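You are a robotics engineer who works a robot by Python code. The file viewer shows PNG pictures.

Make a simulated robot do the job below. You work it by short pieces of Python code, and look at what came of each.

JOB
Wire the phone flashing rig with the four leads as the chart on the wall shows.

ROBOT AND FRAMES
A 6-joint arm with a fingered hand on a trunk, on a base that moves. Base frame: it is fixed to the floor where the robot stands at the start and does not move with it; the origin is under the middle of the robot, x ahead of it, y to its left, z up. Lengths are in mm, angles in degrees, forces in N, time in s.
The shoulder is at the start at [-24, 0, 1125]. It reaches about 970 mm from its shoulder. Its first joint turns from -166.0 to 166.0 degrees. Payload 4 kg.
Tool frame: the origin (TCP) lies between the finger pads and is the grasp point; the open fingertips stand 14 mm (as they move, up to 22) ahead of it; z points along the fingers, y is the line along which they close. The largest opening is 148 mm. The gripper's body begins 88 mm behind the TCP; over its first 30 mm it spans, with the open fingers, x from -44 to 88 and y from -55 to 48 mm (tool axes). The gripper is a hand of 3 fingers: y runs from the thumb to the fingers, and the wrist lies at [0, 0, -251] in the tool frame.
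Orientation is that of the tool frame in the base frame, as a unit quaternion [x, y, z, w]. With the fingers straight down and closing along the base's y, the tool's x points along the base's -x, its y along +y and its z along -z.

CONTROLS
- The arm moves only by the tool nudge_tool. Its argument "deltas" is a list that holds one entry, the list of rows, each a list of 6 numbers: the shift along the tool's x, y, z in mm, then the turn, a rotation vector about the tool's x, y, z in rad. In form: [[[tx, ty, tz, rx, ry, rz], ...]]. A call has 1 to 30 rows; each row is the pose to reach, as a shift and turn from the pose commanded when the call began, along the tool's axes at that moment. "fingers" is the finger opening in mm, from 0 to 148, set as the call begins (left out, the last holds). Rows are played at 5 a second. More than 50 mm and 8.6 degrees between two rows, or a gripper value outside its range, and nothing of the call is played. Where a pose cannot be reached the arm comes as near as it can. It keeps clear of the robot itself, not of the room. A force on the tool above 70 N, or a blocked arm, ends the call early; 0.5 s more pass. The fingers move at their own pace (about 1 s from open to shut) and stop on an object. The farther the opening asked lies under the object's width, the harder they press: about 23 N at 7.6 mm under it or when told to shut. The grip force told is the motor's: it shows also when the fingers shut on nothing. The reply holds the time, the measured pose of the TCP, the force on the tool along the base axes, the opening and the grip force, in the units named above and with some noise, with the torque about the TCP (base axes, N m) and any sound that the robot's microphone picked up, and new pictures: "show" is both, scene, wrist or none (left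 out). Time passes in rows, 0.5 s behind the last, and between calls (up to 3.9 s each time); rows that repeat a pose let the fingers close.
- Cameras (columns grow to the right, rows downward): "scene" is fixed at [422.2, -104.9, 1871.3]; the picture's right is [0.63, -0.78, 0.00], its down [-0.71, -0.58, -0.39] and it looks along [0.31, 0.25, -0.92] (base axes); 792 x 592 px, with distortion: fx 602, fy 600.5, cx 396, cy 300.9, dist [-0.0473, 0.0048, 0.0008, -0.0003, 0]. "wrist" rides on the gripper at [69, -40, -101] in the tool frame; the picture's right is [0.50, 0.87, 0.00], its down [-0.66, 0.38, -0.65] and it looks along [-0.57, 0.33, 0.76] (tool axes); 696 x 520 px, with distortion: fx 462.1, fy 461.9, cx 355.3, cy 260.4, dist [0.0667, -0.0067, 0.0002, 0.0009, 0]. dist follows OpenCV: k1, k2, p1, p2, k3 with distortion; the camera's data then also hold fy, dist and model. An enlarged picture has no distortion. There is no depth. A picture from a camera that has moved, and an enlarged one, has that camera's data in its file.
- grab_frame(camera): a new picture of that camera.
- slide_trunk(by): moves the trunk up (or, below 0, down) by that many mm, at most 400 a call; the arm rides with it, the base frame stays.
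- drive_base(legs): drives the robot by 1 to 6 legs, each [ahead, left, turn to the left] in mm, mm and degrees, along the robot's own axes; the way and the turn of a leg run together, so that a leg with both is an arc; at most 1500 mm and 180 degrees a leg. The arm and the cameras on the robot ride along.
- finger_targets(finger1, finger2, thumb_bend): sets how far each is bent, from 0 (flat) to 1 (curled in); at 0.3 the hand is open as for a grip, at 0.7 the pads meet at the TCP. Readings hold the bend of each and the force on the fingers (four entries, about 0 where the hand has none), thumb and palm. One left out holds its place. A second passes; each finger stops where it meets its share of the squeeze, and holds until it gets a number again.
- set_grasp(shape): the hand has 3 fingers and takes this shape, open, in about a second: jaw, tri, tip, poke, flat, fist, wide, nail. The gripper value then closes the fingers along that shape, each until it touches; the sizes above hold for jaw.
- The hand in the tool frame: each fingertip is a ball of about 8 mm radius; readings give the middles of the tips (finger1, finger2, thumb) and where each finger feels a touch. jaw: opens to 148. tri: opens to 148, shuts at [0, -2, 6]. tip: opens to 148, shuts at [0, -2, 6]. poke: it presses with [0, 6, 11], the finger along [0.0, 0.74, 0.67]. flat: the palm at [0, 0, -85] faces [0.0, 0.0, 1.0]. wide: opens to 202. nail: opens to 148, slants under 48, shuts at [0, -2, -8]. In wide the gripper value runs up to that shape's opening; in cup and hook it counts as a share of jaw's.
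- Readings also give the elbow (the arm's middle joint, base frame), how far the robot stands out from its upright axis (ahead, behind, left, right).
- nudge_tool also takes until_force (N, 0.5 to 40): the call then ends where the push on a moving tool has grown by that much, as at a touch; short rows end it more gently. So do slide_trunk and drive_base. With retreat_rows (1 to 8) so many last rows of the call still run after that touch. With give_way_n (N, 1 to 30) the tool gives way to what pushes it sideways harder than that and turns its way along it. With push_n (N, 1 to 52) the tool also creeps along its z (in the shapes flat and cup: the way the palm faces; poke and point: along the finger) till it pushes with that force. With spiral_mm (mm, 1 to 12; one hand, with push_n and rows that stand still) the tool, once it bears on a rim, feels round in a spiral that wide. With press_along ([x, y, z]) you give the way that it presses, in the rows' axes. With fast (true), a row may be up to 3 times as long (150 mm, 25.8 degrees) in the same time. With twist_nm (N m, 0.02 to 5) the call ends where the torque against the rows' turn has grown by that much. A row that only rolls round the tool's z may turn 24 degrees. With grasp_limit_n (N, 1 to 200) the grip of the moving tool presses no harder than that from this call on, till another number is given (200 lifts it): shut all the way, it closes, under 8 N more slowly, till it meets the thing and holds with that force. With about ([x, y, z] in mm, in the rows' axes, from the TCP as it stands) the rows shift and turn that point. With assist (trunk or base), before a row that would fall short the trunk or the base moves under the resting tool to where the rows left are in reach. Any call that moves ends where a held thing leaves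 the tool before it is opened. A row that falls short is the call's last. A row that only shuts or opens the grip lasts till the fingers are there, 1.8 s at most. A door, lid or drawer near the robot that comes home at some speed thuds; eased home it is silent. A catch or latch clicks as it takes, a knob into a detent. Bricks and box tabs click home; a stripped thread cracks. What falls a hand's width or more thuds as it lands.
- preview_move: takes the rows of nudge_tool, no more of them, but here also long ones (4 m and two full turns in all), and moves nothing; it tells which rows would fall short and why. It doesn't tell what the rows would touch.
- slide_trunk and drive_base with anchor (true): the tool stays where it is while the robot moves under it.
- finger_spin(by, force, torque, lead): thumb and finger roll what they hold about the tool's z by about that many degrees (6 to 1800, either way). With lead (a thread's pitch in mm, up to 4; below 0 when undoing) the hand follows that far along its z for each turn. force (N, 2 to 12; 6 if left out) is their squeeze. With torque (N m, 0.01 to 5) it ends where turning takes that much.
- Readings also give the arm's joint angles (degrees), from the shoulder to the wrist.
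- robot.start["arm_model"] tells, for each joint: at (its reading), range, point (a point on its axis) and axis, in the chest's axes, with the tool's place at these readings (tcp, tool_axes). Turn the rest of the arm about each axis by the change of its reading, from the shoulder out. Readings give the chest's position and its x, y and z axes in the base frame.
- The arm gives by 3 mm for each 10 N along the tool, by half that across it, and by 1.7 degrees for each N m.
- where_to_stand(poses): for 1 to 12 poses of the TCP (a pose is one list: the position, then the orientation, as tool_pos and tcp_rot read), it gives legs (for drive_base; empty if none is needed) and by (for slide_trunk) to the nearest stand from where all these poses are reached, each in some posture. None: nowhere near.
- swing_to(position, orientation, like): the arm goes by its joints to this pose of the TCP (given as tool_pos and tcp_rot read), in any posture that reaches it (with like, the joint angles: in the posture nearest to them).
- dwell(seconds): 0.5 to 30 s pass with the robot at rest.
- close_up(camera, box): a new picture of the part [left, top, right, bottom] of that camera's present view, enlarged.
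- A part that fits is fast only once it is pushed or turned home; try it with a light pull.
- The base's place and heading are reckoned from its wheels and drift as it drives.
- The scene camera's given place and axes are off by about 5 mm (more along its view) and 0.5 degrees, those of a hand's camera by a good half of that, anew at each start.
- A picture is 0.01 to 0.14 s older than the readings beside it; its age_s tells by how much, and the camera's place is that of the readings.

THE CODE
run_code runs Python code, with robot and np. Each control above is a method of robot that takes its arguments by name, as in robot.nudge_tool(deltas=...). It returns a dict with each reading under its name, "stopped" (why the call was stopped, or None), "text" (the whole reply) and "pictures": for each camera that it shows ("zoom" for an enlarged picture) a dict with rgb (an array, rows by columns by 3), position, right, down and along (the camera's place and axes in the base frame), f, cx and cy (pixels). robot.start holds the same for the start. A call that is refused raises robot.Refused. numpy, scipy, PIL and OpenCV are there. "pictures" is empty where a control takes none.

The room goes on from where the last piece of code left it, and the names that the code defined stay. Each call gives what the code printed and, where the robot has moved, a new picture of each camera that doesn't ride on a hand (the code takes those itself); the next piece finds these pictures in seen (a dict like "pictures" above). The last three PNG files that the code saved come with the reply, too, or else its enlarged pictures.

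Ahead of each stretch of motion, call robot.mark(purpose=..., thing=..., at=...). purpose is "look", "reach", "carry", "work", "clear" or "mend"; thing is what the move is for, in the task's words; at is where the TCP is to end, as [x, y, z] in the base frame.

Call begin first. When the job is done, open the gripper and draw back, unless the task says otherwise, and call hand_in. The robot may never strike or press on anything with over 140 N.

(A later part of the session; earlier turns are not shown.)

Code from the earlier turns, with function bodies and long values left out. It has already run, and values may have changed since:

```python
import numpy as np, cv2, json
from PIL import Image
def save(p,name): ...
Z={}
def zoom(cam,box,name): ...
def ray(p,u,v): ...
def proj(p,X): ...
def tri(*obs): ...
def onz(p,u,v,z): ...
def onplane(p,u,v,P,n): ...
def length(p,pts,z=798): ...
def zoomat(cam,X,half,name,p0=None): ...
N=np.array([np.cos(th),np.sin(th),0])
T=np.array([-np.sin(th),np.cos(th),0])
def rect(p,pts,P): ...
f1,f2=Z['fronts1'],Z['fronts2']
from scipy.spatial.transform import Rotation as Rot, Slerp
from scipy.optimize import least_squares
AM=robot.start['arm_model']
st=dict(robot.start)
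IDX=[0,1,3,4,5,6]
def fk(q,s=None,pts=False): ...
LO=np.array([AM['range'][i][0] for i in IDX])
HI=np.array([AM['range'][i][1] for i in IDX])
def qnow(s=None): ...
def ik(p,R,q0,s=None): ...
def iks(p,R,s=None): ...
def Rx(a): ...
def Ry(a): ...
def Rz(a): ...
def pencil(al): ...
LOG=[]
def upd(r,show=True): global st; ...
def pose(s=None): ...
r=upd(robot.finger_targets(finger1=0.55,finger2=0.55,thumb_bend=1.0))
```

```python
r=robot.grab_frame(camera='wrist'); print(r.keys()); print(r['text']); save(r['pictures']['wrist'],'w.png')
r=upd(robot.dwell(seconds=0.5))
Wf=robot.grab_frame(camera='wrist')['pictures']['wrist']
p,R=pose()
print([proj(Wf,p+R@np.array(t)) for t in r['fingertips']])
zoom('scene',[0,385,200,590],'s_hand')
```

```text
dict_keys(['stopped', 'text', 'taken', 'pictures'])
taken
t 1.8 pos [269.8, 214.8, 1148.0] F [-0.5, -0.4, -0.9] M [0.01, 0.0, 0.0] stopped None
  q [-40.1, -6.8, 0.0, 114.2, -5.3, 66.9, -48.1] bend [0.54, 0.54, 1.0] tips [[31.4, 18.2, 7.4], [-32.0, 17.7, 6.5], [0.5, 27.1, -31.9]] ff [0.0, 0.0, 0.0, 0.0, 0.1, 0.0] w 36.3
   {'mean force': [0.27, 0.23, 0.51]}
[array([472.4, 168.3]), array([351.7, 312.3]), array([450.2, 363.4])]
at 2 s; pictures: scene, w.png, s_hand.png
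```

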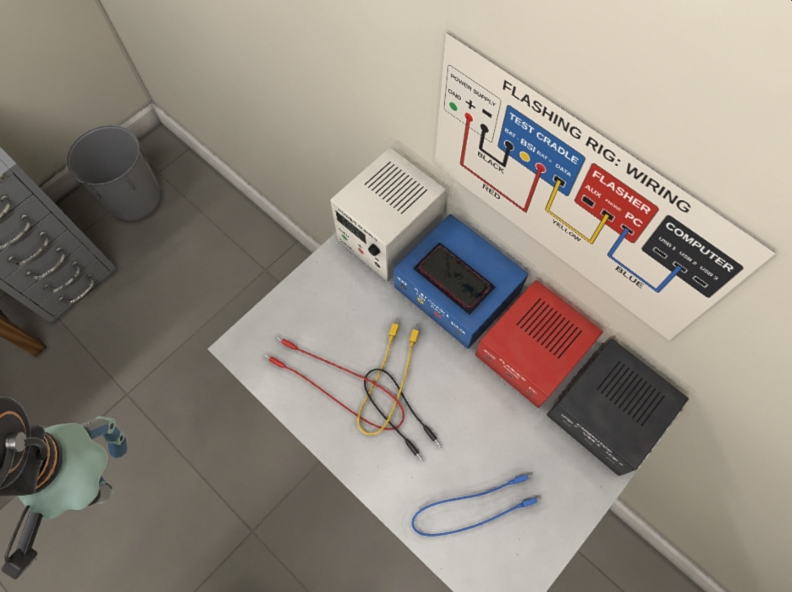

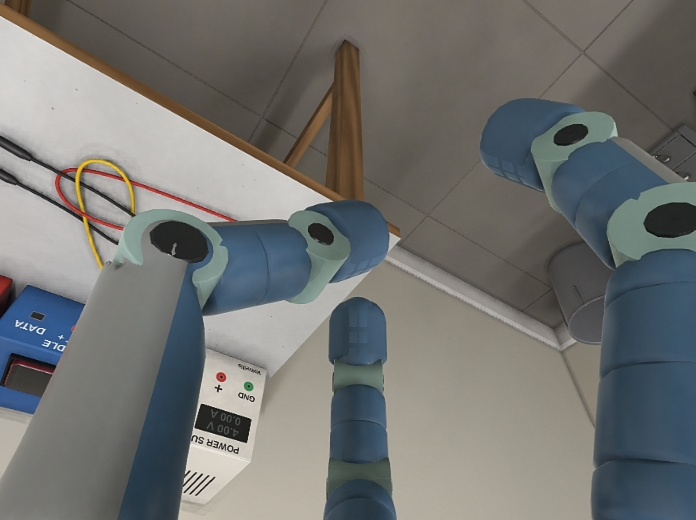

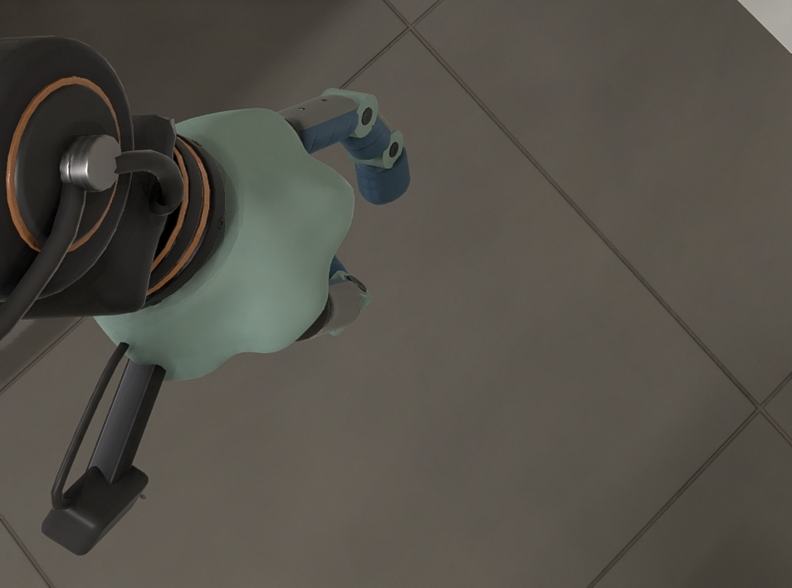

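```python
save(Wf,'w.png')
def toolcam(pic,s=None):
    p,R=pose(s); c=dict(pic); c['position']=R.T@(np.array(pic['position'])-p)
    for k in('right','down','along'): c[k]=R.T@np.array(pic[k])
    return c
TC=toolcam(Wf)
ex=np.array([1.,0,0]); n1=np.array([np.sin(np.radians(30)),-np.cos(np.radians(30)),0]); e1=np.array([np.cos(np.radians(30)),np.sin(np.radians(30)),0])
for nm,u,v in [('thumb PIP',178,243),('thumb DIP',320,234)]:
    print(nm,onplane(TC,u,v,ex*8.5,ex))
for nm,u,v in [('f1 PIP',672,218),('f1 DIP',571,135)]:
    X=onplane(TC,u,v,n1*8.5,n1); print(nm,X@e1,X[2])
for nm,u,v in [('f1 tip end',483,140),('f1 tip top',520,99),('f1 tip bottom',510,183)]:
    X=onplane(TC,u,v,n1*0,n1); print(nm,X@e1,X[2])
```

```text
thumb PIP [  8.5 -40.8 -35.9]
thumb DIP [  8.5 -13.6 -15.7]
f1 PIP 60.816863779857535 -42.64247444460716
f1 DIP 57.05368902905942 -10.71149420030737
f1 tip end 41.452905071383675 18.090228563190948
f1 tip top 54.667187676947286 29.587528363172083
f1 tip bottom 43.01831186945271 -5.631881644215255
at 2 s; pictures: w.png
```

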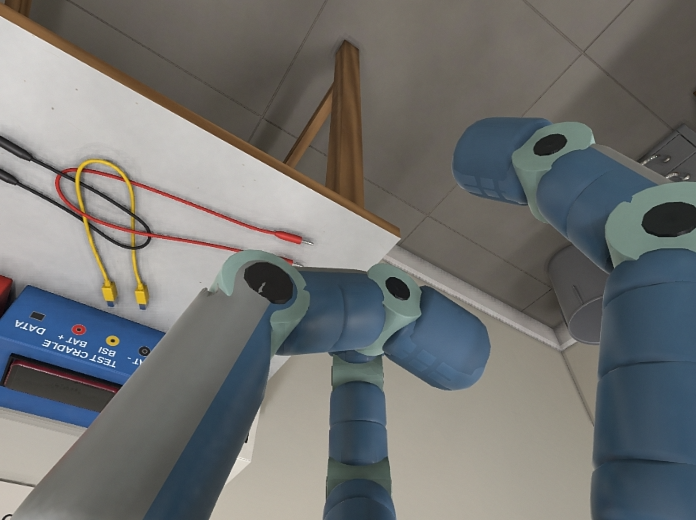

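```python
for hw in (8.5,10.5):
  print('hw',hw)
  for nm,u,v in [('thumb PIP',269,282),('thumb DIP',396,288),('thumb PIP.71',178,243),('thumb DIP.71',320,234)]:
    print(nm,onplane(TC,u,v,ex*hw,ex))
  for nm,u,v in [('f1 PIP',670,218),('f1 DIP',549,144),('f1 DIP .49',571,135)]:
    X=onplane(TC,u,v,n1*hw,n1); print(nm,round(X@e1,1),round(X[2],1))
for nm,u,v in [('thumb end',488,355),('thumb pad',440,388),('thumb back',460,300)]:
    print(nm,onplane(TC,u,v,ex*0,ex))
zoom('wrist',[430,90,696,290],'w_f1'); zoom('wrist',[200,230,500,455],'w_th')
```

```text
hw 8.5
thumb PIP [  8.5 -23.2 -36.9]
thumb DIP [  8.5   6.9 -23.2]
thumb PIP.71 [  8.5 -40.8 -35.9]
thumb DIP.71 [  8.5 -13.6 -15.7]
f1 PIP 60.6 -42.5
f1 DIP 52.8 -10.3
f1 DIP .49 57.1 -10.7
hw 10.5
thumb PIP [ 10.5 -23.7 -39. ]
thumb DIP [ 10.5   5.4 -25.7]
thumb PIP.71 [ 10.5 -40.7 -38. ]
thumb DIP.71 [ 10.5 -14.5 -18.5]
f1 PIP 60.0 -44.4
f1 DIP 52.4 -13.3
f1 DIP .49 56.5 -13.7
thumb end [  0.   41.6 -23.4]
thumb pad [  0.   23.  -39.9]
thumb back [ 0.  36.2 -5.6]
at 2 s; pictures: w_f1.png, w_th.png
```

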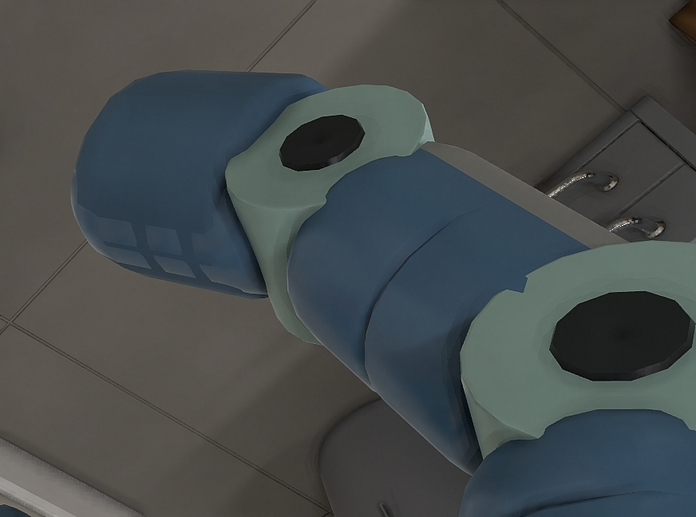

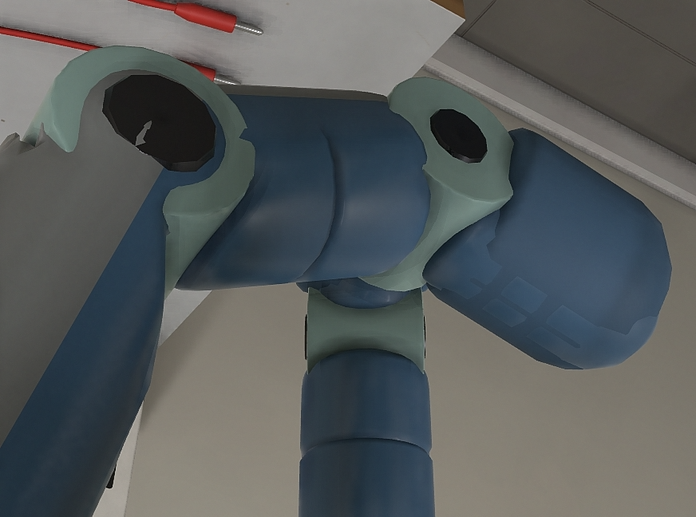

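```python
r=upd(robot.finger_targets(finger1=0.66,finger2=0.61))
Wf=robot.grab_frame(camera='wrist')['pictures']['wrist']; save(Wf,'w.png')
zoom('scene',[0,385,200,590],'s_hand')
```

```text
t 3.1 pos [269.8, 214.8, 1148.0] F [-0.1, 0.2, 0.1] M [0.0, 0.01, -0.01] stopped None
  q [-40.1, -6.8, 0.0, 114.2, -5.3, 66.9, -48.1] bend [0.66, 0.61, 1.0] tips [[14.3, 7.4, 6.0], [-20.9, 11.9, 5.6], [0.3, 27.5, -40.1]] ff [0.0, 0.0, 0.1, 0.1, 0.1, 0.0] w 36.6
   {'mean force': [-0.12, 0.08, 0.08]}
at 3 s; pictures: scene, w.png, s_hand.png
```

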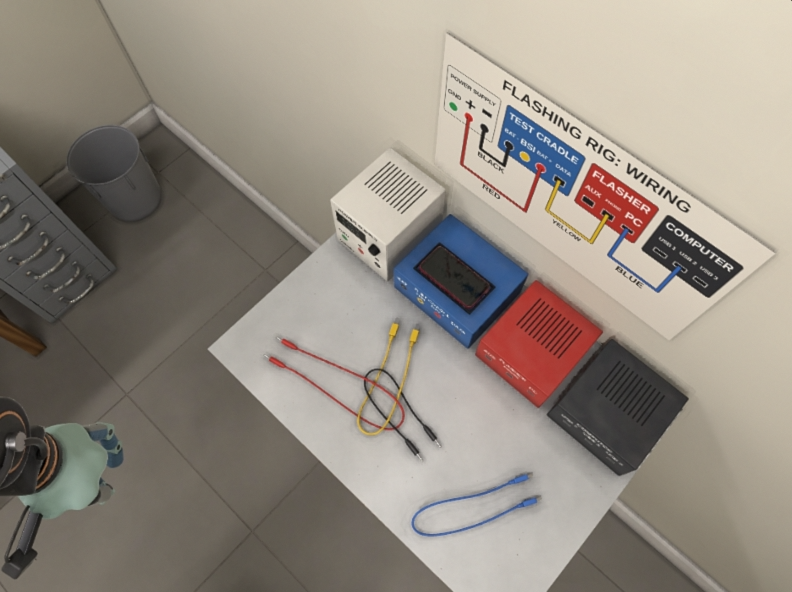

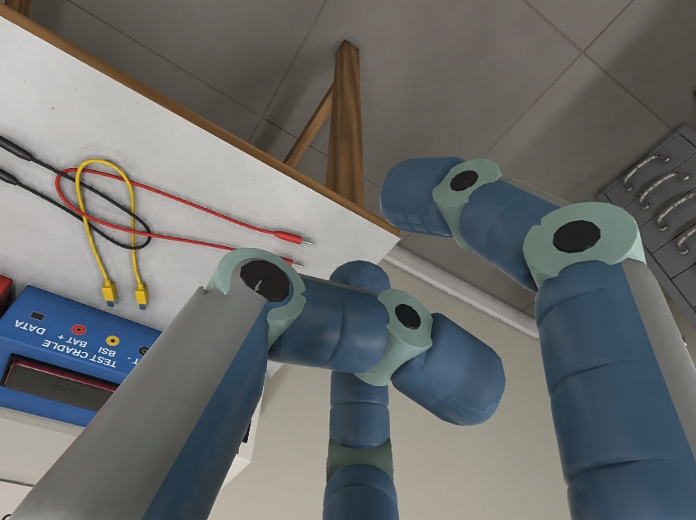

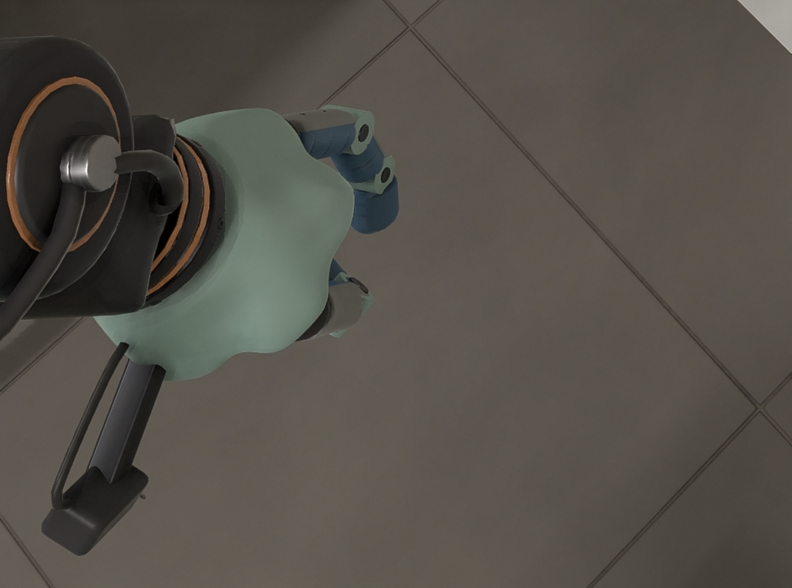

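```python
for hw in (8.5,):
  for nm,u,v in [('thumb PIP',265,280),('thumb DIP',407,315)]:
    print(nm,onplane(TC,u,v,ex*hw,ex))
  for nm,u,v in [('f1 PIP',576,237),('f1 DIP',464,180)]:
    X=onplane(TC,u,v,n1*hw,n1); print(nm,round(X@e1,1),round(X[2],1))
im=cv2.resize(Wf['rgb'],None,fx=1,fy=1).copy()
def circ(im,cam,X,r,col=(255,0,0)):
    c=proj(cam,X); d=np.linalg.norm(np.array(X)-cam['position']); z=(np.array(X)-cam['position'])@cam['along']
    cv2.circle(im,tuple(int(round(a)) for a in c),int(round(cam['f']*r/z)),col,1)
pz=zoom('wrist',[310,120,530,300],'w_tips'); tz=toolcam(pz); im=pz['rgb'].copy()
for t in st['fingertips'][:2]: circ(im,tz,t,8)
Image.fromarray(im).save('w_tips.png')
```

```text
thumb PIP [  8.5 -24.  -36.7]
thumb DIP [  8.5   9.2 -30.6]
f1 PIP 48.3 -39.2
f1 DIP 34.3 -9.1
at 3 s; pictures: w_tips.png
```

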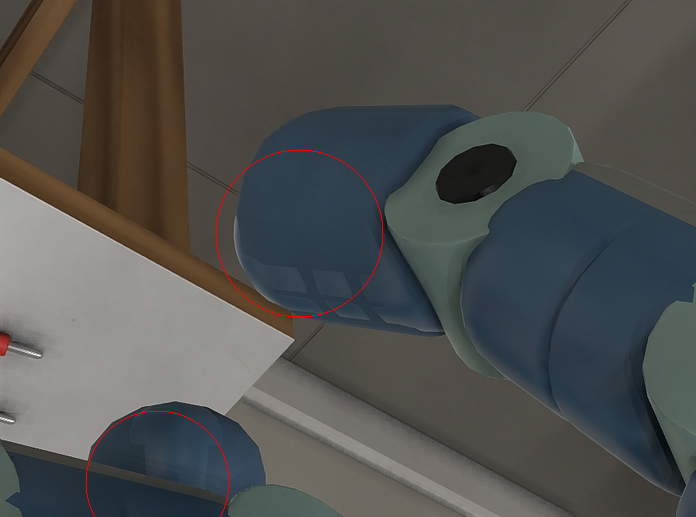

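```python
from scipy.interpolate import CubicSpline, PchipInterpolator
from scipy.spatial.transform import RotationSpline
def rows_from(poses,base=None):
    p0,R0=base or pose()
    return [[*map(float,R0.T@(p-p0)),*map(float,Rot.from_matrix(R0.T@R).as_rotvec())] for p,R in poses]
def ang(A,B): return np.degrees(np.linalg.norm(Rot.from_matrix(A.T@B).as_rotvec()))
def resample(dense,vmax=38,wmax=7,nmin=2,ease=2.0):
    d=[0]+[max(np.linalg.norm(b[0]-a[0])/vmax,ang(a[1],b[1])/wmax,1e-9) for a,b in zip(dense[:-1],dense[1:])]
    s=np.cumsum(d); Ltot=s[-1]
    n=nmin
    while True:
        w=np.array([min(1,(i+.7)/ease,(n-1-i+.7)/(ease+.5)) for i in range(n)])
        if w.sum()>=Ltot: break
        n+=1
    u=np.cumsum(w)/w.sum()*Ltot; u[-1]=Ltot
    P=np.array([x[0] for x in dense]); sl=Slerp(s,Rot.from_matrix([x[1] for x in dense]))
    return [(np.array([np.interp(t,s,P[:,k]) for k in range(3)]),sl([min(t,Ltot)]).as_matrix()[0]) for t in u]
def path(wps,start=None,about=None,**kw):
    wps=[start or pose()]+[(np.array(p,float),R) for p,R in wps]
    ab=np.zeros(3) if about is None else np.array(about,float)
    P=np.array([p+R@ab for p,R in wps])
    t=np.cumsum([0]+[max(np.linalg.norm(P[i+1]-P[i]),3*ang(wps[i][1],wps[i+1][1]),1e-3)**0.75 for i in range(len(wps)-1)])
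    tt=np.linspace(0,t[-1],200)
    if len(wps)==2:
        Pd=P[0]+np.outer(tt/t[-1],P[1]-P[0]); Rd=Slerp(t,Rot.from_matrix([w[1] for w in wps]))(tt).as_matrix()
    else:
        Pd=PchipInterpolator(t,P)(tt)
        Rm=wps[len(wps)//2][1]
        rv=np.array([Rot.from_matrix(Rm.T@w[1]).as_rotvec() for w in wps])
        Rd=[Rm@Rot.from_rotvec(v).as_matrix() for v in PchipInterpolator(t,rv)(tt)]
    return resample([(p-R@ab,R) for p,R in zip(Pd,Rd)],**kw)
def jpath(q1,q0=None,p1=None,**kw):
    q0=qnow() if q0 is None else q0
    return resample([fk(q0+(q1-q0)*s) for s in np.linspace(0,1,100)],**kw)
def check(poses,q=None,verbose=True):
    q=qnow() if q is None else q; out=[]
    for p,R in poses:
        q2,e=ik(p,R,q); out.append((p.round(0).tolist(),q2.round(0).tolist(),round(float(e),1),round(float(np.abs(q2-q).max())))); q=q2
    if verbose:
        for o in out: print(o)
    return q
def play(poses,show=True,**kw):
    r=None
    for i in range(0,len(poses),30):
        r=upd(robot.nudge_tool(deltas=[rows_from(poses[i:i+30])],**kw),show)
        if r['stopped']: break
    return r
# near blue plug: front face centre and heading
sb=Z['s_blue']
A=onz(sb,553,390,811);B=onz(sb,424,432,811); print(A,B,np.degrees(np.arctan2(*(A-B)[1::-1])))
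A1=onz(sb,467,164,811);B1=onz(sb,341,205,811); print(A1,B1,np.degrees(np.arctan2(*(A1-B1)[1::-1])))
def tipr(r,k): return np.array([(0.866*r if k==1 else -0.866*r),0.5*r,6.0])
def bend_of(r): return 0.3+(82-r)/185
def grasp_pose(front,head,back,h,r1,r2,al=45,yaw=0,roll=0):
    t1,t2=tipr(r1,1),tipr(r2,2); c=(t1+t2)/2; psi=np.degrees(np.arctan2(*(t1-t2)[1::-1]))
    R=Rz(head)@Rz(yaw)@Rx(roll)@pencil(al)@Rz(-psi)
    X=np.array([front[0],front[1],0])+Rz(head)@np.array([-back,0,0]); X[2]=h
    return X-R@c,R,c
pg,Rg,cg=grasp_pose(A,-33.7,15.5,806,19,8,45,12,5)
print(pg,Rg,[pg+Rg@tipr(19,1),pg+Rg@tipr(8,2)], (Rz(-4)@Rx(-90)@Rz(33.7)@Rg)[:,2])
pre=(pg+np.array([0,0,35])-Rg[:,2]*15,Rg)
ps=path([pre]); check(ps)
print(iks(*pre))
```

```text
[ 640.5 -233.1  811. ] [ 620.4 -219.5  811. ] -34.151394224534656
[ 662.9 -199.8  811. ] [ 642.9 -186.4  811. ] -33.90111296601526
[ 629.3 -219.3  814.6] [[-0.2 -0.7  0.7]
 [-1.   0.1 -0.2]
 [ 0.1 -0.7 -0.7]] [array([ 623.2, -235.6,  805. ]), array([ 632. , -213.4,  807. ])] [ 0.6 -0.8 -0.2]
([277.0, 206.0, 1142.0], [-39.0, -7.0, 115.0, -6.0, 66.0, -50.0], 0.0, 2)
([294.0, 185.0, 1128.0], [-36.0, -6.0, 116.0, -9.0, 64.0, -56.0], 0.0, 5)
([315.0, 160.0, 1111.0], [-32.0, -5.0, 118.0, -12.0, 60.0, -62.0], 0.0, 6)
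([335.0, 134.0, 1094.0], [-29.0, -3.0, 119.0, -15.0, 56.0, -67.0], 0.0, 6)
([355.0, 109.0, 1078.0], [-25.0, -2.0, 121.0, -19.0, 52.0, -72.0], 0.0, 5)
([376.0, 84.0, 1061.0], [-22.0, 0.0, 122.0, -22.0, 47.0, -77.0], 0.0, 5)
([396.0, 59.0, 1044.0], [-18.0, 2.0, 123.0, -27.0, 42.0, -80.0], 0.0, 5)
([416.0, 34.0, 1027.0], [-14.0, 5.0, 123.0, -32.0, 36.0, -83.0], 0.0, 5)
([437.0, 9.0, 1010.0], [-11.0, 8.0, 124.0, -38.0, 31.0, -85.0], 0.0, 6)
([457.0, -16.0, 994.0], [-7.0, 11.0, 124.0, -46.0, 26.0, -84.0], 0.0, 8)
([477.0, -41.0, 977.0], [-4.0, 14.0, 123.0, -57.0, 21.0, -80.0], 0.0, 11)
([498.0, -67.0, 960.0], [-0.0, 18.0, 122.0, -72.0, 16.0, -72.0], 0.0, 15)
([518.0, -92.0, 943.0], [3.0, 22.0, 121.0, -94.0, 13.0, -58.0], 0.0, 22)
([538.0, -117.0, 927.0], [7.0, 26.0, 119.0, -120.0, 12.0, -39.0], 0.0, 26)
([559.0, -142.0, 910.0], [10.0, 30.0, 116.0, -145.0, 13.0, -21.0], 0.0, 24)
([579.0, -167.0, 893.0], [13.0, 35.0, 112.0, -164.0, 15.0, -9.0], 0.0, 19)
([600.0, -192.0, 876.0], [14.0, 39.0, 107.0, -164.0, 16.0, -14.0], 14.7, 5)
([613.0, -209.0, 865.0], [15.0, 42.0, 103.0, -164.0, 17.0, -18.0], 25.0, 4)
([619.0, -216.0, 860.0], [15.0, 44.0, 101.0, -164.0, 17.0, -19.0], 29.2, 2)
[]
at 3 s; pictures: none, as the robot has not moved
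```

```python
def shifted(dx,dy,dz=0):
    s=dict(st); s['chest position']=list(np.array(st['chest position'])+[dx,dy,dz]); return s
def ik2(p,R,s):
    global LO,HI
    lo,hi=LO.copy(),HI.copy(); LO=np.array([-164,-84,2,-400,-115,-400.]);HI=-LO; HI[1]=118;HI[2]=147
    best=None
    for q0 in ([0,50,80,-90,40,-90],[0,50,80,-90,-40,-90],[0,50,80,-150,20,-30],[0,50,80,-30,20,-150]):
        q,e=ik(p,R,np.array(q0,float),s)
        if best is None or e<best[1]: best=(q,e)
        if e<0.5: break
    LO,HI=lo,hi
    q,e=best; w=lambda a:(a+180)%360-180
    q[3]=w(q[3]);q[5]=w(q[5])
    if q[3]>0: q[3]-=180;q[4]*=-1;q[5]=w(q[5]+180)
    return q.round(0).astype(int).tolist(),round(float(e))
def ins_pose(sock,head0,Rg,cg,back,roll):
    R=Rz(-3.74)@Rx(roll)@Rz(-head0)@Rg
    return np.array(sock)-N*back-R@cg,R
def table(s,al,r1,r2,yaw,roll):
    pg,Rg,cg=grasp_pose(A,-34,15.5,806,r1,r2,al,yaw,roll)
    out={'blue2':(pg,Rg),'blue1':grasp_pose(A1,-34,15.5,806,r1,r2,al,yaw,roll)[:2],'yel2':grasp_pose([753.8,116.4],21.5,15.5,806,r1,r2,al,yaw,roll)[:2]}
    for n,so in [('usb2',[770,-245,838]),('pc',[778,-121,838]),('phone',[781,-73,838]),('data',[789,49,838])]: out[n]=ins_pose(so,-34,Rg,cg,16,-90)
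    pb,Rb,cb=grasp_pose([615,-38],-100,18,805,15.6,15.6,al); out['blk']=(pb,Rb)
    out['red']=grasp_pose([581,301],100,18,805,15.6,15.6,al)[:2]
    for n,so in [('bat+',[792,97,841]),('bat-',[798,182,841]),('psu+',[806,295,841])]: out[n]=ins_pose(so,-100,Rb,cb,18,0)
    for n,(p,R) in out.items(): print('  ',n,ik2(p,R,s))
for dx,dy,al,r1,r2 in [(0,0,45,19,8),(0,0,45,14,14),(0,-120,45,19,8),(60,-150,42,19,8)]:
    print(dx,dy,al,r1,r2); table(shifted(dx,dy),al,r1,r2,12,5)
```

```text
0 0 45 19 8
   blue2 ([19, 51, 98, -7, -22, -179], 0)
   blue1 ([14, 52, 96, -178, 20, -5], 0)
   yel2 ([0, 61, 70, -96, -26, -118], 0)
   usb2 ([4, 76, 58, -120, 54, -141], 0)
   pc ([-7, 77, 54, -109, 60, -148], 0)
   phone ([-11, 79, 50, -104, 62, -152], 0)
   data ([-20, 97, 12, -90, 68, -175], 1)
   blk ([-13, 74, 40, -43, 82, -52], 0)
   red ([-10, 65, 60, -128, -61, -123], 0)
   bat+ ([-10, 59, 68, -83, 11, -88], 0)
   bat- ([-17, 63, 59, -66, 18, -102], 0)
   psu+ ([-26, 76, 32, -46, 32, -120], 0)
0 0 45 14 14
   blue2 ([19, 51, 98, -9, -22, -165], 0)
   blue1 ([15, 52, 96, -180, 20, 10], 0)
   yel2 ([0, 62, 68, -98, -27, -103], 0)
   usb2 ([4, 75, 58, -120, 53, -129], 0)
   pc ([-7, 77, 54, -109, 60, -135], 0)
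   phone ([-11, 79, 49, -104, 62, -139], 0)
   data ([-20, 96, 12, -90, 68, -162], 1)
   blk ([-13, 74, 40, -43, 82, -52], 0)
   red ([-10, 65, 60, -128, -61, -123], 0)
   bat+ ([-10, 59, 68, -83, 11, -88], 0)
   bat- ([-17, 63, 59, -66, 18, -102], 0)
   psu+ ([-26, 76, 32, -46, 32, -120], 0)
0 -120 45 19 8
   blue2 ([5, 49, 104, -162, 26, -14], 0)
   blue1 ([1, 50, 100, -152, 24, -21], 0)
   yel2 ([-11, 63, 65, -97, -18, -110], 0)
   usb2 ([-6, 76, 57, -110, 60, -146], 0)
   pc ([-17, 83, 42, -98, 66, -157], 0)
   phone ([-20, 89, 28, -93, 68, -166], 0)
   data ([-28, 96, 12, -88, 71, -176], 39)
   blk ([-22, 88, 12, -40, 98, -55], 11)
   red ([-19, 72, 46, -129, -59, -110], 0)
   bat+ ([-20, 64, 56, -64, 20, -102], 0)
   bat- ([-26, 74, 35, -49, 32, -116], 0)
   psu+ ([-33, 86, 12, -43, 40, -121], 42)
60 -150 42 19 8
   blue2 ([3, 44, 115, -162, 30, -11], 0)
   blue1 ([-1, 45, 111, -153, 27, -17], 0)
   yel2 ([-15, 57, 79, -80, -14, -126], 0)
   usb2 ([-11, 71, 72, -108, 68, -138], 0)
   pc ([-21, 77, 57, -97, 73, -149], 0)
   phone ([-25, 81, 48, -93, 75, -155], 0)
   data ([-33, 97, 12, -85, 80, -175], 23)
   blk ([-25, 71, 48, -36, 84, -41], 0)
   red ([-25, 63, 65, -126, -48, -115], 0)
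   bat+ ([-24, 58, 70, -74, 21, -88], 0)
   bat- ([-30, 66, 53, -58, 30, -102], 0)
   psu+ ([-37, 85, 12, -41, 47, -120], 21)
at 3 s; pictures: none, as the robot has not moved
```

```python
def tipB(r,k):
    a=np.radians({'f1':30,'f2':150,'th':270}[k]); return np.array([r*np.cos(a),r*np.sin(a),6.0])
def graspB(front,head,back,h,rf,rt,al=45,yaw=0,roll=0):
    t1,t2=tipB(rf,'f2'),tipB(rt,'th'); c=(t1+t2)/2; psi=np.degrees(np.arctan2(*(t1-t2)[1::-1]))
    R=Rz(head)@Rz(yaw)@Rx(roll)@pencil(al)@Rz(-psi)
    X=np.array([front[0],front[1],0])+Rz(head)@np.array([-back,0,0]); X[2]=h
    return X-R@c,R,c
def ikB(p,R,s):
    best=None
    for q0 in ([0,50,90,0,-30,60],[0,50,80,90,-40,0],[0,50,80,-70,-50,120],[0,60,60,130,-80,0]):
        q,e=ik(p,R,np.array(q0,float),s)
        if q[4]<0 and (best is None or e<best[1]): best=(q,e)
        if best and best[1]<0.5: break
    return (best[0].round(0).astype(int).tolist(),round(float(best[1]))) if best else None
def tableB(s,al,rf,rt,yaw,roll):
    pg,Rg,cg=graspB(A,-34,15.5,806,rf,rt,al,yaw,roll)
    out={'blue2':(pg,Rg),'blue1':graspB(A1,-34,15.5,806,rf,rt,al,yaw,roll)[:2],'yel2':graspB([753.8,116.4],21.5,15.5,806,rf,rt,al,yaw,roll)[:2],'yel1':graspB([720,145],21.5,15.5,806,rf,rt,al,yaw,roll)[:2]}
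    for n,so in [('usb2',[770,-245,838]),('pc',[778,-121,838]),('phone',[781,-73,838]),('data',[789,49,838])]: out[n]=ins_pose(so,-34,Rg,cg,16,90)
    pb,Rb,cb=graspB([615,-38],-100,18,805,15.6,15.6,40); out['blk']=(pb,Rb)
    out['red']=graspB([581,301],100,18,805,15.6,15.6,40)[:2]
    for n,so in [('bat+',[792,97,841]),('bat-',[798,182,841]),('psu+',[806,295,841])]: out[n]=ins_pose(so,-100,Rb,cb,18,0)
    for n,(p,R) in out.items(): print('  ',n,ikB(p,R,s),R[:,2].round(2).tolist())
for dx,dy in [(120,0),(130,-40)]:
    print(dx,dy); tableB(shifted(dx,dy),47,8,19,-12,-5)
```

```text
120 0
   blue2 ([11, 46, 117, 45, -39, 58], 0) [0.47, -0.57, -0.68]
   blue1 ([7, 47, 114, 53, -38, 54], 0) [0.47, -0.57, -0.68]
   yel2 ([-11, 48, 107, 10, -31, 60], 0) [0.73, 0.06, -0.68]
   yel1 ([-15, 47, 112, 15, -35, 59], 0) [0.73, 0.06, -0.68]
   usb2 ([38, 69, 86, -69, -77, 172], 107) [0.75, 0.63, -0.21]
   pc ([28, 66, 93, -63, -76, 172], 71) [0.75, 0.63, -0.21]
   phone ([23, 66, 95, -60, -75, 172], 59) [0.75, 0.63, -0.21]
   data ([11, 64, 97, -50, -73, 172], 37) [0.75, 0.63, -0.21]
   blk ([-14, 53, 86, 135, -61, 26], 0) [-0.11, -0.63, -0.77]
   red ([-14, 50, 95, -118, -44, 101], 0) [-0.11, 0.63, -0.77]
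   bat+ ([-12, 46, 96, 52, -14, 19], 0) [0.64, -0.04, -0.77]
   bat- ([-20, 49, 89, 80, -17, -2], 0) [0.64, -0.04, -0.77]
   psu+ ([-30, 56, 74, 107, -25, -24], 0) [0.64, -0.04, -0.77]
130 -40
   blue2 ([6, 45, 120, 49, -42, 60], 0) [0.47, -0.57, -0.68]
   blue1 ([2, 46, 116, 58, -41, 55], 0) [0.47, -0.57, -0.68]
   yel2 ([-16, 49, 107, 18, -31, 57], 0) [0.73, 0.06, -0.68]
   yel1 ([-20, 48, 112, 23, -35, 56], 0) [0.73, 0.06, -0.68]
   usb2 ([36, 68, 90, -69, -77, 172], 89) [0.75, 0.63, -0.21]
   pc ([25, 65, 96, -61, -76, 172], 55) [0.75, 0.63, -0.21]
   phone ([20, 65, 98, -58, -75, 172], 45) [0.75, 0.63, -0.21]
   data ([7, 63, 99, -47, -72, 172], 26) [0.75, 0.63, -0.21]
   blk ([-18, 54, 86, 138, -63, 28], 0) [-0.11, -0.63, -0.77]
   red ([-18, 50, 94, -116, -42, 103], 0) [-0.11, 0.63, -0.77]
   bat+ ([-16, 46, 96, 61, -16, 14], 0) [0.64, -0.04, -0.77]
   bat- ([-24, 50, 88, 86, -20, -5], 0) [0.64, -0.04, -0.77]
   psu+ ([-33, 58, 70, 111, -28, -26], 0) [0.64, -0.04, -0.77]
at 3 s; pictures: none, as the robot has not moved
```

```python
FA={'f1':30,'f2':150,'th':270}
def finger_pts(k,r):
    e=np.array([np.cos(np.radians(FA[k])),np.sin(np.radians(FA[k])),0]); zz=np.array([0,0,1.])
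    if r is None: J=[(37,-90),(24,-37),(-9,-30.6),(-27.5,-40)]
    else:
        s=(r-16)/20.5; J=[(37,-90),(48.3+12.3*s,-39.2-3.3*s),(34.3+18.5*s,-9.1-1.2*s),(r,6)]
    return [e*a+zz*b for a,b in J]
def hand_spheres(rs):
    S=[]
    for k in FA:
        P=finger_pts(k,rs[k]); rad=[12,11,9.5,9]
        for i,nm in enumerate(['prox','mid','dist']):
            for s in np.linspace(0,1,6): S.append((P[i]*(1-s)+P[i+1]*s,rad[i]*(1-s)+rad[i+1]*s,f'{k}{nm}{s:.1f}'))
    for z,rr in[(-95,38),(-110,38),(-126,38),(-150,32),(-180,35),(-215,42),(-251,50)]:
        for a in range(0,360,15): S.append((np.array([rr*np.cos(np.radians(a)),rr*np.sin(np.radians(a)),z]),10,f'body{z}'))
    S.append((np.array([76,-44,-110.]),24,'cam'))
    return S
def boxdist(X,c,head,half):
    d=np.abs(Rz(-head)@(X-c))-half; return np.linalg.norm(np.maximum(d,0))+min(d.max(),0)
def mkbox(front,head,L,W,H,z0=795): return (np.array([front[0],front[1],z0+H/2])+Rz(head)@np.array([L/2,0,0]),head,np.array([abs(L)/2,W/2,H/2]))
OBS={'psu':mkbox([806,293],-3.74,170,135,151),'cradle':mkbox([793.5,113],-3.74,165,187,88),'flasher':mkbox([781.5,-73],-3.74,165,149,88),'comp':mkbox([770.3,-246],-3.74,180,160,88),'knob':mkbox([790,253],-3.74,15,28,28,888)}
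def clear(p,R,rs,extra={},n=2):
    S=hand_spheres(rs); out={}
    W=[(p+R@x,r,nm) for x,r,nm in S]
    t=sorted((round(x[2]-r-795,1),nm) for x,r,nm in W); seen_=[];tt=[]
    for d,nm in t:
        key=nm[:-3] if nm[0] in 'ft' else 'body'
        if key not in seen_: seen_.append(key); tt.append((float(d),nm))
    out['table']=tt[:5]
    for k,b in {**OBS,**extra}.items():
        d=min((round(float(boxdist(x,*b)-r),1),nm) for x,r,nm in W)
        if d[0]<25: out[k]=d
    return out
s120=shifted(120,0)
def ikany(p,R,s,seeds):
    out=[]
    for q0 in seeds:
        q,e=ik(p,R,np.array(q0,float),s); out.append((q.round(0).astype(int).tolist(),round(float(e))))
    return out
for al,yaw,roll in [(45,-12,-5),(40,-12,-6),(40,-14,-6),(35,-14,-6)]:
    pg,Rg,cg=graspB(A1,-34,15.5,806.5,8,19,al,yaw,roll)
    print(al,yaw,roll,'tips',pg+Rg@tipB(8,'f2'),pg+Rg@tipB(19,'th'))
    print(' pick',clear(pg,Rg,{'f1':None,'f2':12.5,'th':23},{'P2':mkbox(A,-34,-24,8,16)}))
    pi,Ri=ins_pose([778.5,-121,838],-34,Rg,cg,15.5,90); pi=pi+T*3.5
    print(' ins',Ri[:,2].round(2).tolist(),clear(pi,Ri,{'f1':None,'f2':8,'th':19}),ikany(pi,Ri,s120,[[20,60,90,120,70,0]]))
```

```text
45 -12 -5 tips [ 641.4 -199.4  807.5] [ 658.6 -182.8  805.5]
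 pick {'table': [(0.3, 'thdist1.0'), (1.7, 'f2dist1.0'), (3.8, 'f2mid1.0'), (5.7, 'thmid1.0'), (17.0, 'f2prox1.0')], 'P2': (9.5, 'f2dist0.6')}
 ins [0.72, 0.66, -0.21] {'table': [(6.3, 'f2mid0.0'), (6.3, 'f2prox1.0'), (10.3, 'body-95'), (12.4, 'f2dist0.0'), (27.0, 'f1mid0.0')], 'flasher': (3.9, 'thdist1.0'), 'comp': (15.8, 'f1mid0.0')} [([30, 70, 76, 103, 74, 16], 0)]
40 -12 -6 tips [ 641.4 -199.4  807.8] [ 658.6 -182.8  805.2]
 pick {'table': [(0.1, 'thdist1.0'), (2.1, 'f2dist1.0'), (6.2, 'f2mid1.0'), (6.4, 'thmid1.0'), (21.9, 'f2prox1.0')], 'P2': (9.7, 'f2dist0.6')}
 ins [0.66, 0.72, -0.21] {'table': [(6.7, 'f2mid0.0'), (6.7, 'f2prox1.0'), (10.8, 'body-95'), (12.6, 'f2dist0.0'), (27.1, 'f1mid0.0')], 'flasher': (3.9, 'thdist1.0'), 'comp': (11.2, 'f1mid0.0')} [([30, 72, 70, 96, 76, 21], 0)]
40 -14 -6 tips [ 641.1 -199.1  807.8] [ 658.9 -183.1  805.2]
 pick {'table': [(0.1, 'thdist1.0'), (2.1, 'f2dist1.0'), (6.2, 'f2mid1.0'), (6.4, 'thmid1.0'), (21.9, 'f2prox1.0')], 'P2': (10.4, 'f2dist0.6')}
 ins [0.65, 0.72, -0.23] {'table': [(8.6, 'f2mid0.0'), (8.6, 'f2prox1.0'), (13.1, 'body-95'), (13.5, 'f2dist0.0'), (27.3, 'f1mid0.0')], 'flasher': (3.5, 'thdist1.0'), 'comp': (11.4, 'f1mid0.0')} [([30, 72, 70, 95, 75, 23], 0)]
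35 -14 -6 tips [ 641.1 -199.1  807.8] [ 658.9 -183.1  805.2]
 pick {'table': [(0.2, 'thdist1.0'), (2.3, 'f2dist1.0'), (7.7, 'thmid1.0'), (8.1, 'f2mid1.0'), (26.1, 'f2prox1.0')], 'P2': (10.4, 'f2dist0.6')}
 ins [0.59, 0.78, -0.22] {'table': [(8.6, 'f2mid0.0'), (8.6, 'f2prox1.0'), (11.9, 'body-95'), (13.6, 'f2dist0.0'), (26.2, 'f1mid0.0')], 'flasher': (3.5, 'thdist1.0'), 'comp': (5.4, 'cam')} [([30, 75, 63, 90, 79, 28], 0)]
at 3 s; pictures: none, as the robot has not moved
```

```python
robot.mark(purpose='reach',thing='blue lead, first plug',at=[650,-190,815])
r=upd(robot.drive_base(legs=[[120,0,0]])); print(r['robot x, y, heading'],r['chest position'],r['stands out'])
W1=robot.grab_frame(camera='wrist')['pictures']['wrist']; save(W1,'w.png')
pg,Rg,cg=graspB(A1,-34,15.5,806.5,8,19,45,-12,-5)
pre=(pg+np.array([0,0,35])-Rg[:,2]*20,Rg)
qpre,e=ik(*pre,np.array([7,47,114,53,-38,54.])); print(qpre,e)
def wpath(pos_wps,q1,q0=None,about=None,prof=None,**kw):
    # wrist joints interpolated, first three joints keep the TCP (or 'about' point) on a smooth path
    q0=qnow() if q0 is None else q0; ab=np.zeros(3) if about is None else np.array(about,float)
    p0,R0=fk(q0); p1,R1=fk(q1)
    P=np.array([p0+R0@ab]+[np.array(x,float) for x in pos_wps]+[p1+R1@ab])
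    t=np.cumsum([0]+list(np.linalg.norm(np.diff(P,axis=0),axis=1)**0.75)); t/=t[-1]
    S=np.linspace(0,1,80); Pd=PchipInterpolator(t,P)(S) if len(P)>2 else P[0]+np.outer(S,P[1]-P[0])
    q=q0.copy(); dense=[];Q=[]
    for s,X in zip(S,Pd):
        u=s if prof is None else prof(s)
        w=q0[3:]+(q1[3:]-q0[3:])*u
        def f(a):
            p,R=fk(np.r_[a,w]); return p+R@ab-X
        a=least_squares(f,q[:3]).x; q=np.r_[a,w]; dense.append(fk(q)); Q.append(q)
    return dense,np.array(Q)
dense,Q=wpath([],qpre)
ps=resample(dense); print(len(ps)); check(ps)
print(robot.preview_move(deltas=[rows_from(ps)])['text'])
```

```text
t 5.0 pos [388.7, 214.8, 1146.8] F [0.8, 0.1, 0.5] M [-0.02, 0.01, 0.02] stopped None
  q [-40.1, -6.8, 0.0, 114.2, -5.3, 66.9, -48.1] bend [0.66, 0.61, 1.0] tips [[14.3, 7.4, 6.0], [-20.9, 11.9, 5.6], [0.0, 29.3, -37.8]] ff [0.1, 0.1, 0.0, 0.0, 0.0, 0.0] w 36.0
[120.8, 0.2, 0.2] [63.6, -0.2, 1128.1] [331.0, 278.0, 347.0, 260.0]
[  6.   38.  117.   61.8 -34.   44.9] 1.0905979125408825e-05
32
([390.0, 212.0, 1143.0], [-39.0, -7.0, 115.0, -5.0, 66.0, -47.0], 0.0, 1)
([396.0, 202.0, 1137.0], [-36.0, -8.0, 117.0, -3.0, 64.0, -45.0], 0.0, 3)
([403.0, 191.0, 1129.0], [-33.0, -8.0, 118.0, -1.0, 61.0, -42.0], 0.0, 3)
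([410.0, 180.0, 1121.0], [-29.0, -9.0, 120.0, 1.0, 58.0, -40.0], 0.0, 3)
([416.0, 169.0, 1113.0], [-26.0, -9.0, 122.0, 2.0, 55.0, -37.0], 0.0, 3)
([423.0, 158.0, 1106.0], [-23.0, -9.0, 124.0, 4.0, 52.0, -35.0], 0.0, 3)
([430.0, 147.0, 1098.0], [-20.0, -10.0, 125.0, 6.0, 50.0, -32.0], 0.0, 3)
([437.0, 136.0, 1090.0], [-17.0, -9.0, 127.0, 8.0, 47.0, -30.0], 0.0, 3)
([444.0, 125.0, 1082.0], [-15.0, -9.0, 128.0, 10.0, 44.0, -27.0], 0.0, 3)
([452.0, 113.0, 1074.0], [-12.0, -9.0, 129.0, 12.0, 41.0, -24.0], 0.0, 3)
([459.0, 101.0, 1066.0], [-10.0, -8.0, 131.0, 14.0, 38.0, -22.0], 0.0, 3)
([466.0, 90.0, 1057.0], [-7.0, -8.0, 132.0, 16.0, 35.0, -19.0], 0.0, 3)
([474.0, 78.0, 1049.0], [-5.0, -7.0, 133.0, 18.0, 32.0, -16.0], 0.0, 3)
([481.0, 65.0, 1040.0], [-3.0, -6.0, 134.0, 20.0, 29.0, -13.0], 0.0, 3)
([489.0, 53.0, 1031.0], [-2.0, -4.0, 134.0, 22.0, 26.0, -10.0], 0.0, 3)
([497.0, 40.0, 1022.0], [-0.0, -3.0, 135.0, 24.0, 22.0, -7.0], 0.0, 3)
([505.0, 27.0, 1013.0], [1.0, -1.0, 135.0, 26.0, 19.0, -4.0], 0.0, 3)
([514.0, 14.0, 1003.0], [3.0, 0.0, 136.0, 29.0, 16.0, -1.0], 0.0, 3)
([522.0, -0.0, 994.0], [4.0, 2.0, 136.0, 31.0, 12.0, 2.0], 0.0, 3)
([531.0, -14.0, 984.0], [5.0, 4.0, 136.0, 33.0, 9.0, 5.0], 0.0, 4)
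([540.0, -29.0, 974.0], [5.0, 7.0, 135.0, 36.0, 5.0, 9.0], 0.0, 4)
([549.0, -43.0, 963.0], [6.0, 9.0, 135.0, 38.0, 1.0, 12.0], 0.0, 4)
([559.0, -58.0, 953.0], [6.0, 12.0, 134.0, 41.0, -2.0, 16.0], 0.0, 4)
([568.0, -73.0, 942.0], [6.0, 15.0, 133.0, 43.0, -6.0, 19.0], 0.0, 4)
([578.0, -89.0, 931.0], [7.0, 18.0, 132.0, 46.0, -10.0, 23.0], 0.0, 4)
([588.0, -105.0, 920.0], [7.0, 21.0, 130.0, 49.0, -14.0, 27.0], 0.0, 4)
([598.0, -121.0, 909.0], [7.0, 24.0, 128.0, 51.0, -18.0, 30.0], 0.0, 4)
([608.0, -137.0, 897.0], [6.0, 27.0, 126.0, 54.0, -22.0, 34.0], 0.0, 4)
([618.0, -153.0, 886.0], [6.0, 31.0, 123.0, 57.0, -26.0, 38.0], 0.0, 4)
([627.0, -168.0, 875.0], [6.0, 34.0, 120.0, 59.0, -30.0, 41.0], 0.0, 4)
([634.0, -179.0, 867.0], [6.0, 37.0, 118.0, 61.0, -33.0, 44.0], 0.0, 3)
([637.0, -184.0, 864.0], [6.0, 38.0, 117.0, 62.0, -34.0, 45.0], 0.0, 1)
Traceback (most recent call last):
  File "code21", line 24, in <module>
    print(robot.preview_move(deltas=[rows_from(ps)])['text'])
          ~~~~~~~~~~~~~~~~~~^^^^^^^^^^^^^^^^^^^^^^^^
Refused: the rows must be a list of 1 to 30 entries
at 5 s; pictures: scene, w.png
```

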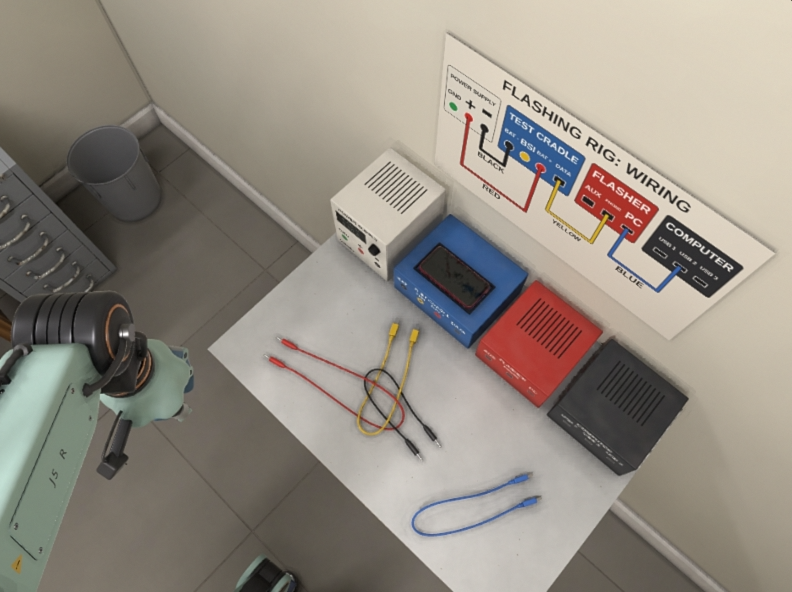

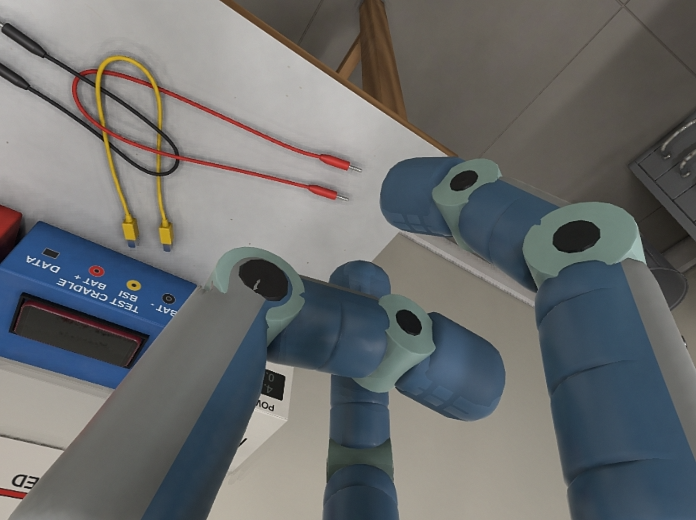

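```python
ST={}
def zoom(cam,box,name):
    r=robot.close_up(camera=cam,box=box); p=r['pictures']['zoom']; save(p,name+'.png'); p['cam']=cam; p['st']=st; Z[name]=p; return p
for k in Z:
    if 'st' not in Z[k]: Z[k]['cam']='wrist' if k.startswith('w_') else 'scene'; Z[k]['st']=robot.start
zoom('wrist',[30,200,200,327],'w1_cradle')
zoom('wrist',[290,140,390,215],'w1_red')
ps=resample(dense,wmax=8.2); print(len(ps))
print(robot.preview_move(deltas=[rows_from(ps)])['text'])
```

```text
28
would fall short: row 24, 25, 26, 27, 28 (row 24: joint 4 at its end (1 is at the shoulder); short by 14.0 mm and 202.0 degrees; another posture of the arm reaches the last pose; with assist the robot looks for a place from which the rows are in reach)
fingertips at the last pose, as now bent (base frame): [[645.0, -197.0, 873.0], [618.0, -191.0, 851.0], [604.0, -186.0, 901.0]]
at 5 s; pictures: scene, w1_cradle.png, w1_red.png
```

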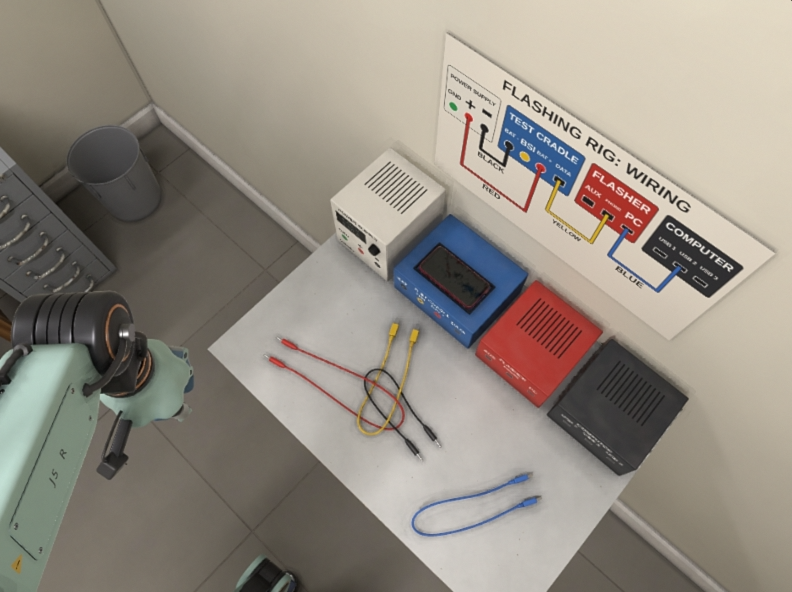

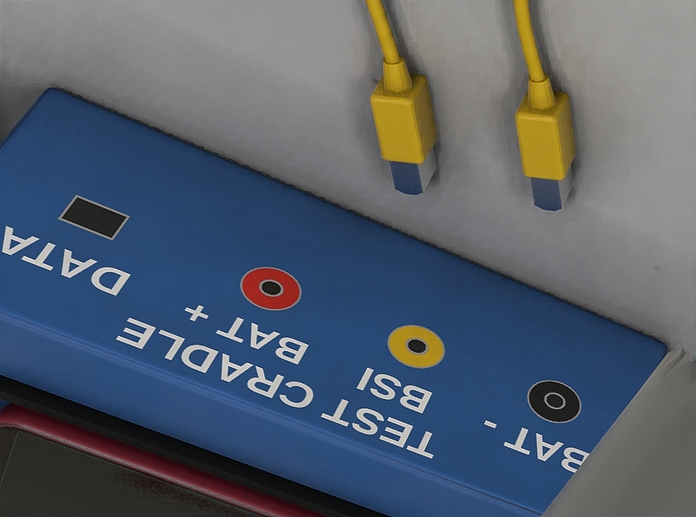

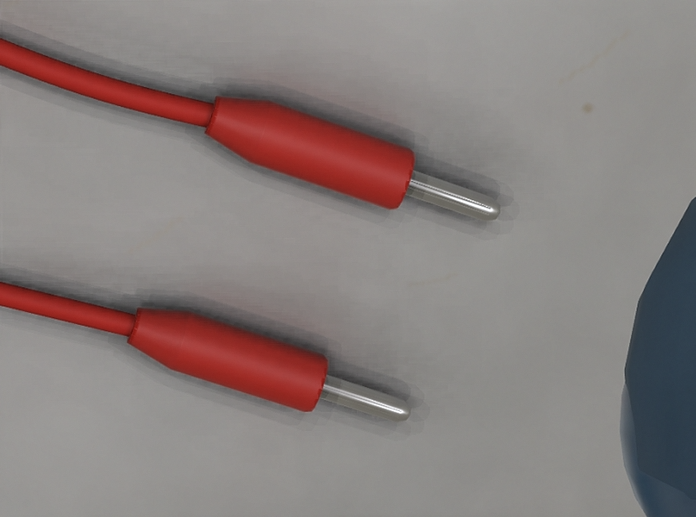

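```python
def q7(q): return [float(q[0]),float(q[1]),0.0,*map(float,q[2:])]
def quat(R): return [float(x) for x in Rot.from_matrix(R).as_quat()]
def jcheck(q1,rs,q0=None,extra={},n=11,pt=None):
    q0=qnow() if q0 is None else q0
    for s in np.linspace(0,1,n):
        p,R=fk(q0+(q1-q0)*s); c=clear(p,R,rs,extra)
        print(round(s,1),(p if pt is None else p+R@pt).round(0),'z',R[:,2].round(2).tolist(),c['table'][0],{k:v for k,v in c.items() if k!='table'})
jcheck(qpre,{'f1':26,'f2':24,'th':23})
```

```text
0.0 [ 387.  216. 1146.] z [-0.0, -0.0, -1.0] (336.2, 'f1dist1.0') {}
0.1 [ 422.  240. 1115.] z [0.01, 0.13, -0.99] (302.3, 'thdist1.0') {}
0.2 [ 463.  253. 1086.] z [0.06, 0.23, -0.97] (271.1, 'thdist1.0') {}
0.3 [ 511.  252. 1058.] z [0.15, 0.31, -0.94] (241.5, 'thdist1.0') {}
0.4 [ 561.  234. 1030.] z [0.26, 0.33, -0.91] (212.7, 'thdist1.0') {}
0.5 [ 609.  198. 1001.] z [0.38, 0.29, -0.88] (183.8, 'thdist1.0') {}
0.6 [649. 143. 971.] z [0.49, 0.2, -0.85] (154.4, 'thdist1.0') {}
0.7 [676.  73. 941.] z [0.57, 0.05, -0.82] (124.8, 'thdist1.0') {}
0.8 [685.  -9. 912.] z [0.59, -0.14, -0.79] (95.6, 'f2dist1.0') {}
0.9 [672. -97. 886.] z [0.55, -0.35, -0.76] (68.3, 'f2dist1.0') {}
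1.0 [ 637. -184.  864.] z [0.45, -0.55, -0.7] (45.9, 'f2dist1.0') {}
at 5 s; pictures: none, as the robot has not moved
```

```python
r=upd(robot.finger_targets(finger1=0.60,thumb_bend=0.62))
r=upd(robot.swing_to(position=[float(x) for x in pre[0]],orientation=quat(pre[1]),like=q7(qpre)))
print(r['chest position'],fk(qnow())[0],ang(fk(qnow())[1],pose()[1]))
W=robot.grab_frame(camera='wrist')['pictures']['wrist']; save(W,'w.png')
```

```text
t 6.2 pos [389.7, 216.0, 1148.0] F [0.2, 0.6, -0.4] M [-0.02, -0.01, 0.0] stopped None
  q [-40.1, -6.8, 0.0, 114.2, -5.3, 66.9, -48.1] bend [0.6, 0.61, 0.63] tips [[23.8, 12.9, 5.9], [-20.9, 11.9, 5.6], [-0.1, -10.2, -1.1]] ff [0.1, 0.0, 0.0, 0.1, 0.1, 0.0] w 18.6
   {'mean force': [-0.05, -0.29, 0.03]}
t 8.8 pos [638.1, -182.9, 865.6] F [-0.3, -0.2, 0.3] M [0.01, 0.01, 0.01] stopped None
  q [6.0, 38.1, 0.0, 117.1, 61.3, -34.1, 45.6] bend [0.6, 0.61, 0.62] tips [[23.8, 12.9, 5.9], [-20.6, 12.9, 5.7], [0.7, -23.2, 6.3]] ff [0.1, 0.1, 0.0, 0.1, 0.0, 0.1] w 27.3
[64.8, -1.2, 1129.2] [ 637.8 -184.3  864.3] 0.21919188592015562
at 9 s; pictures: scene, w.png
```

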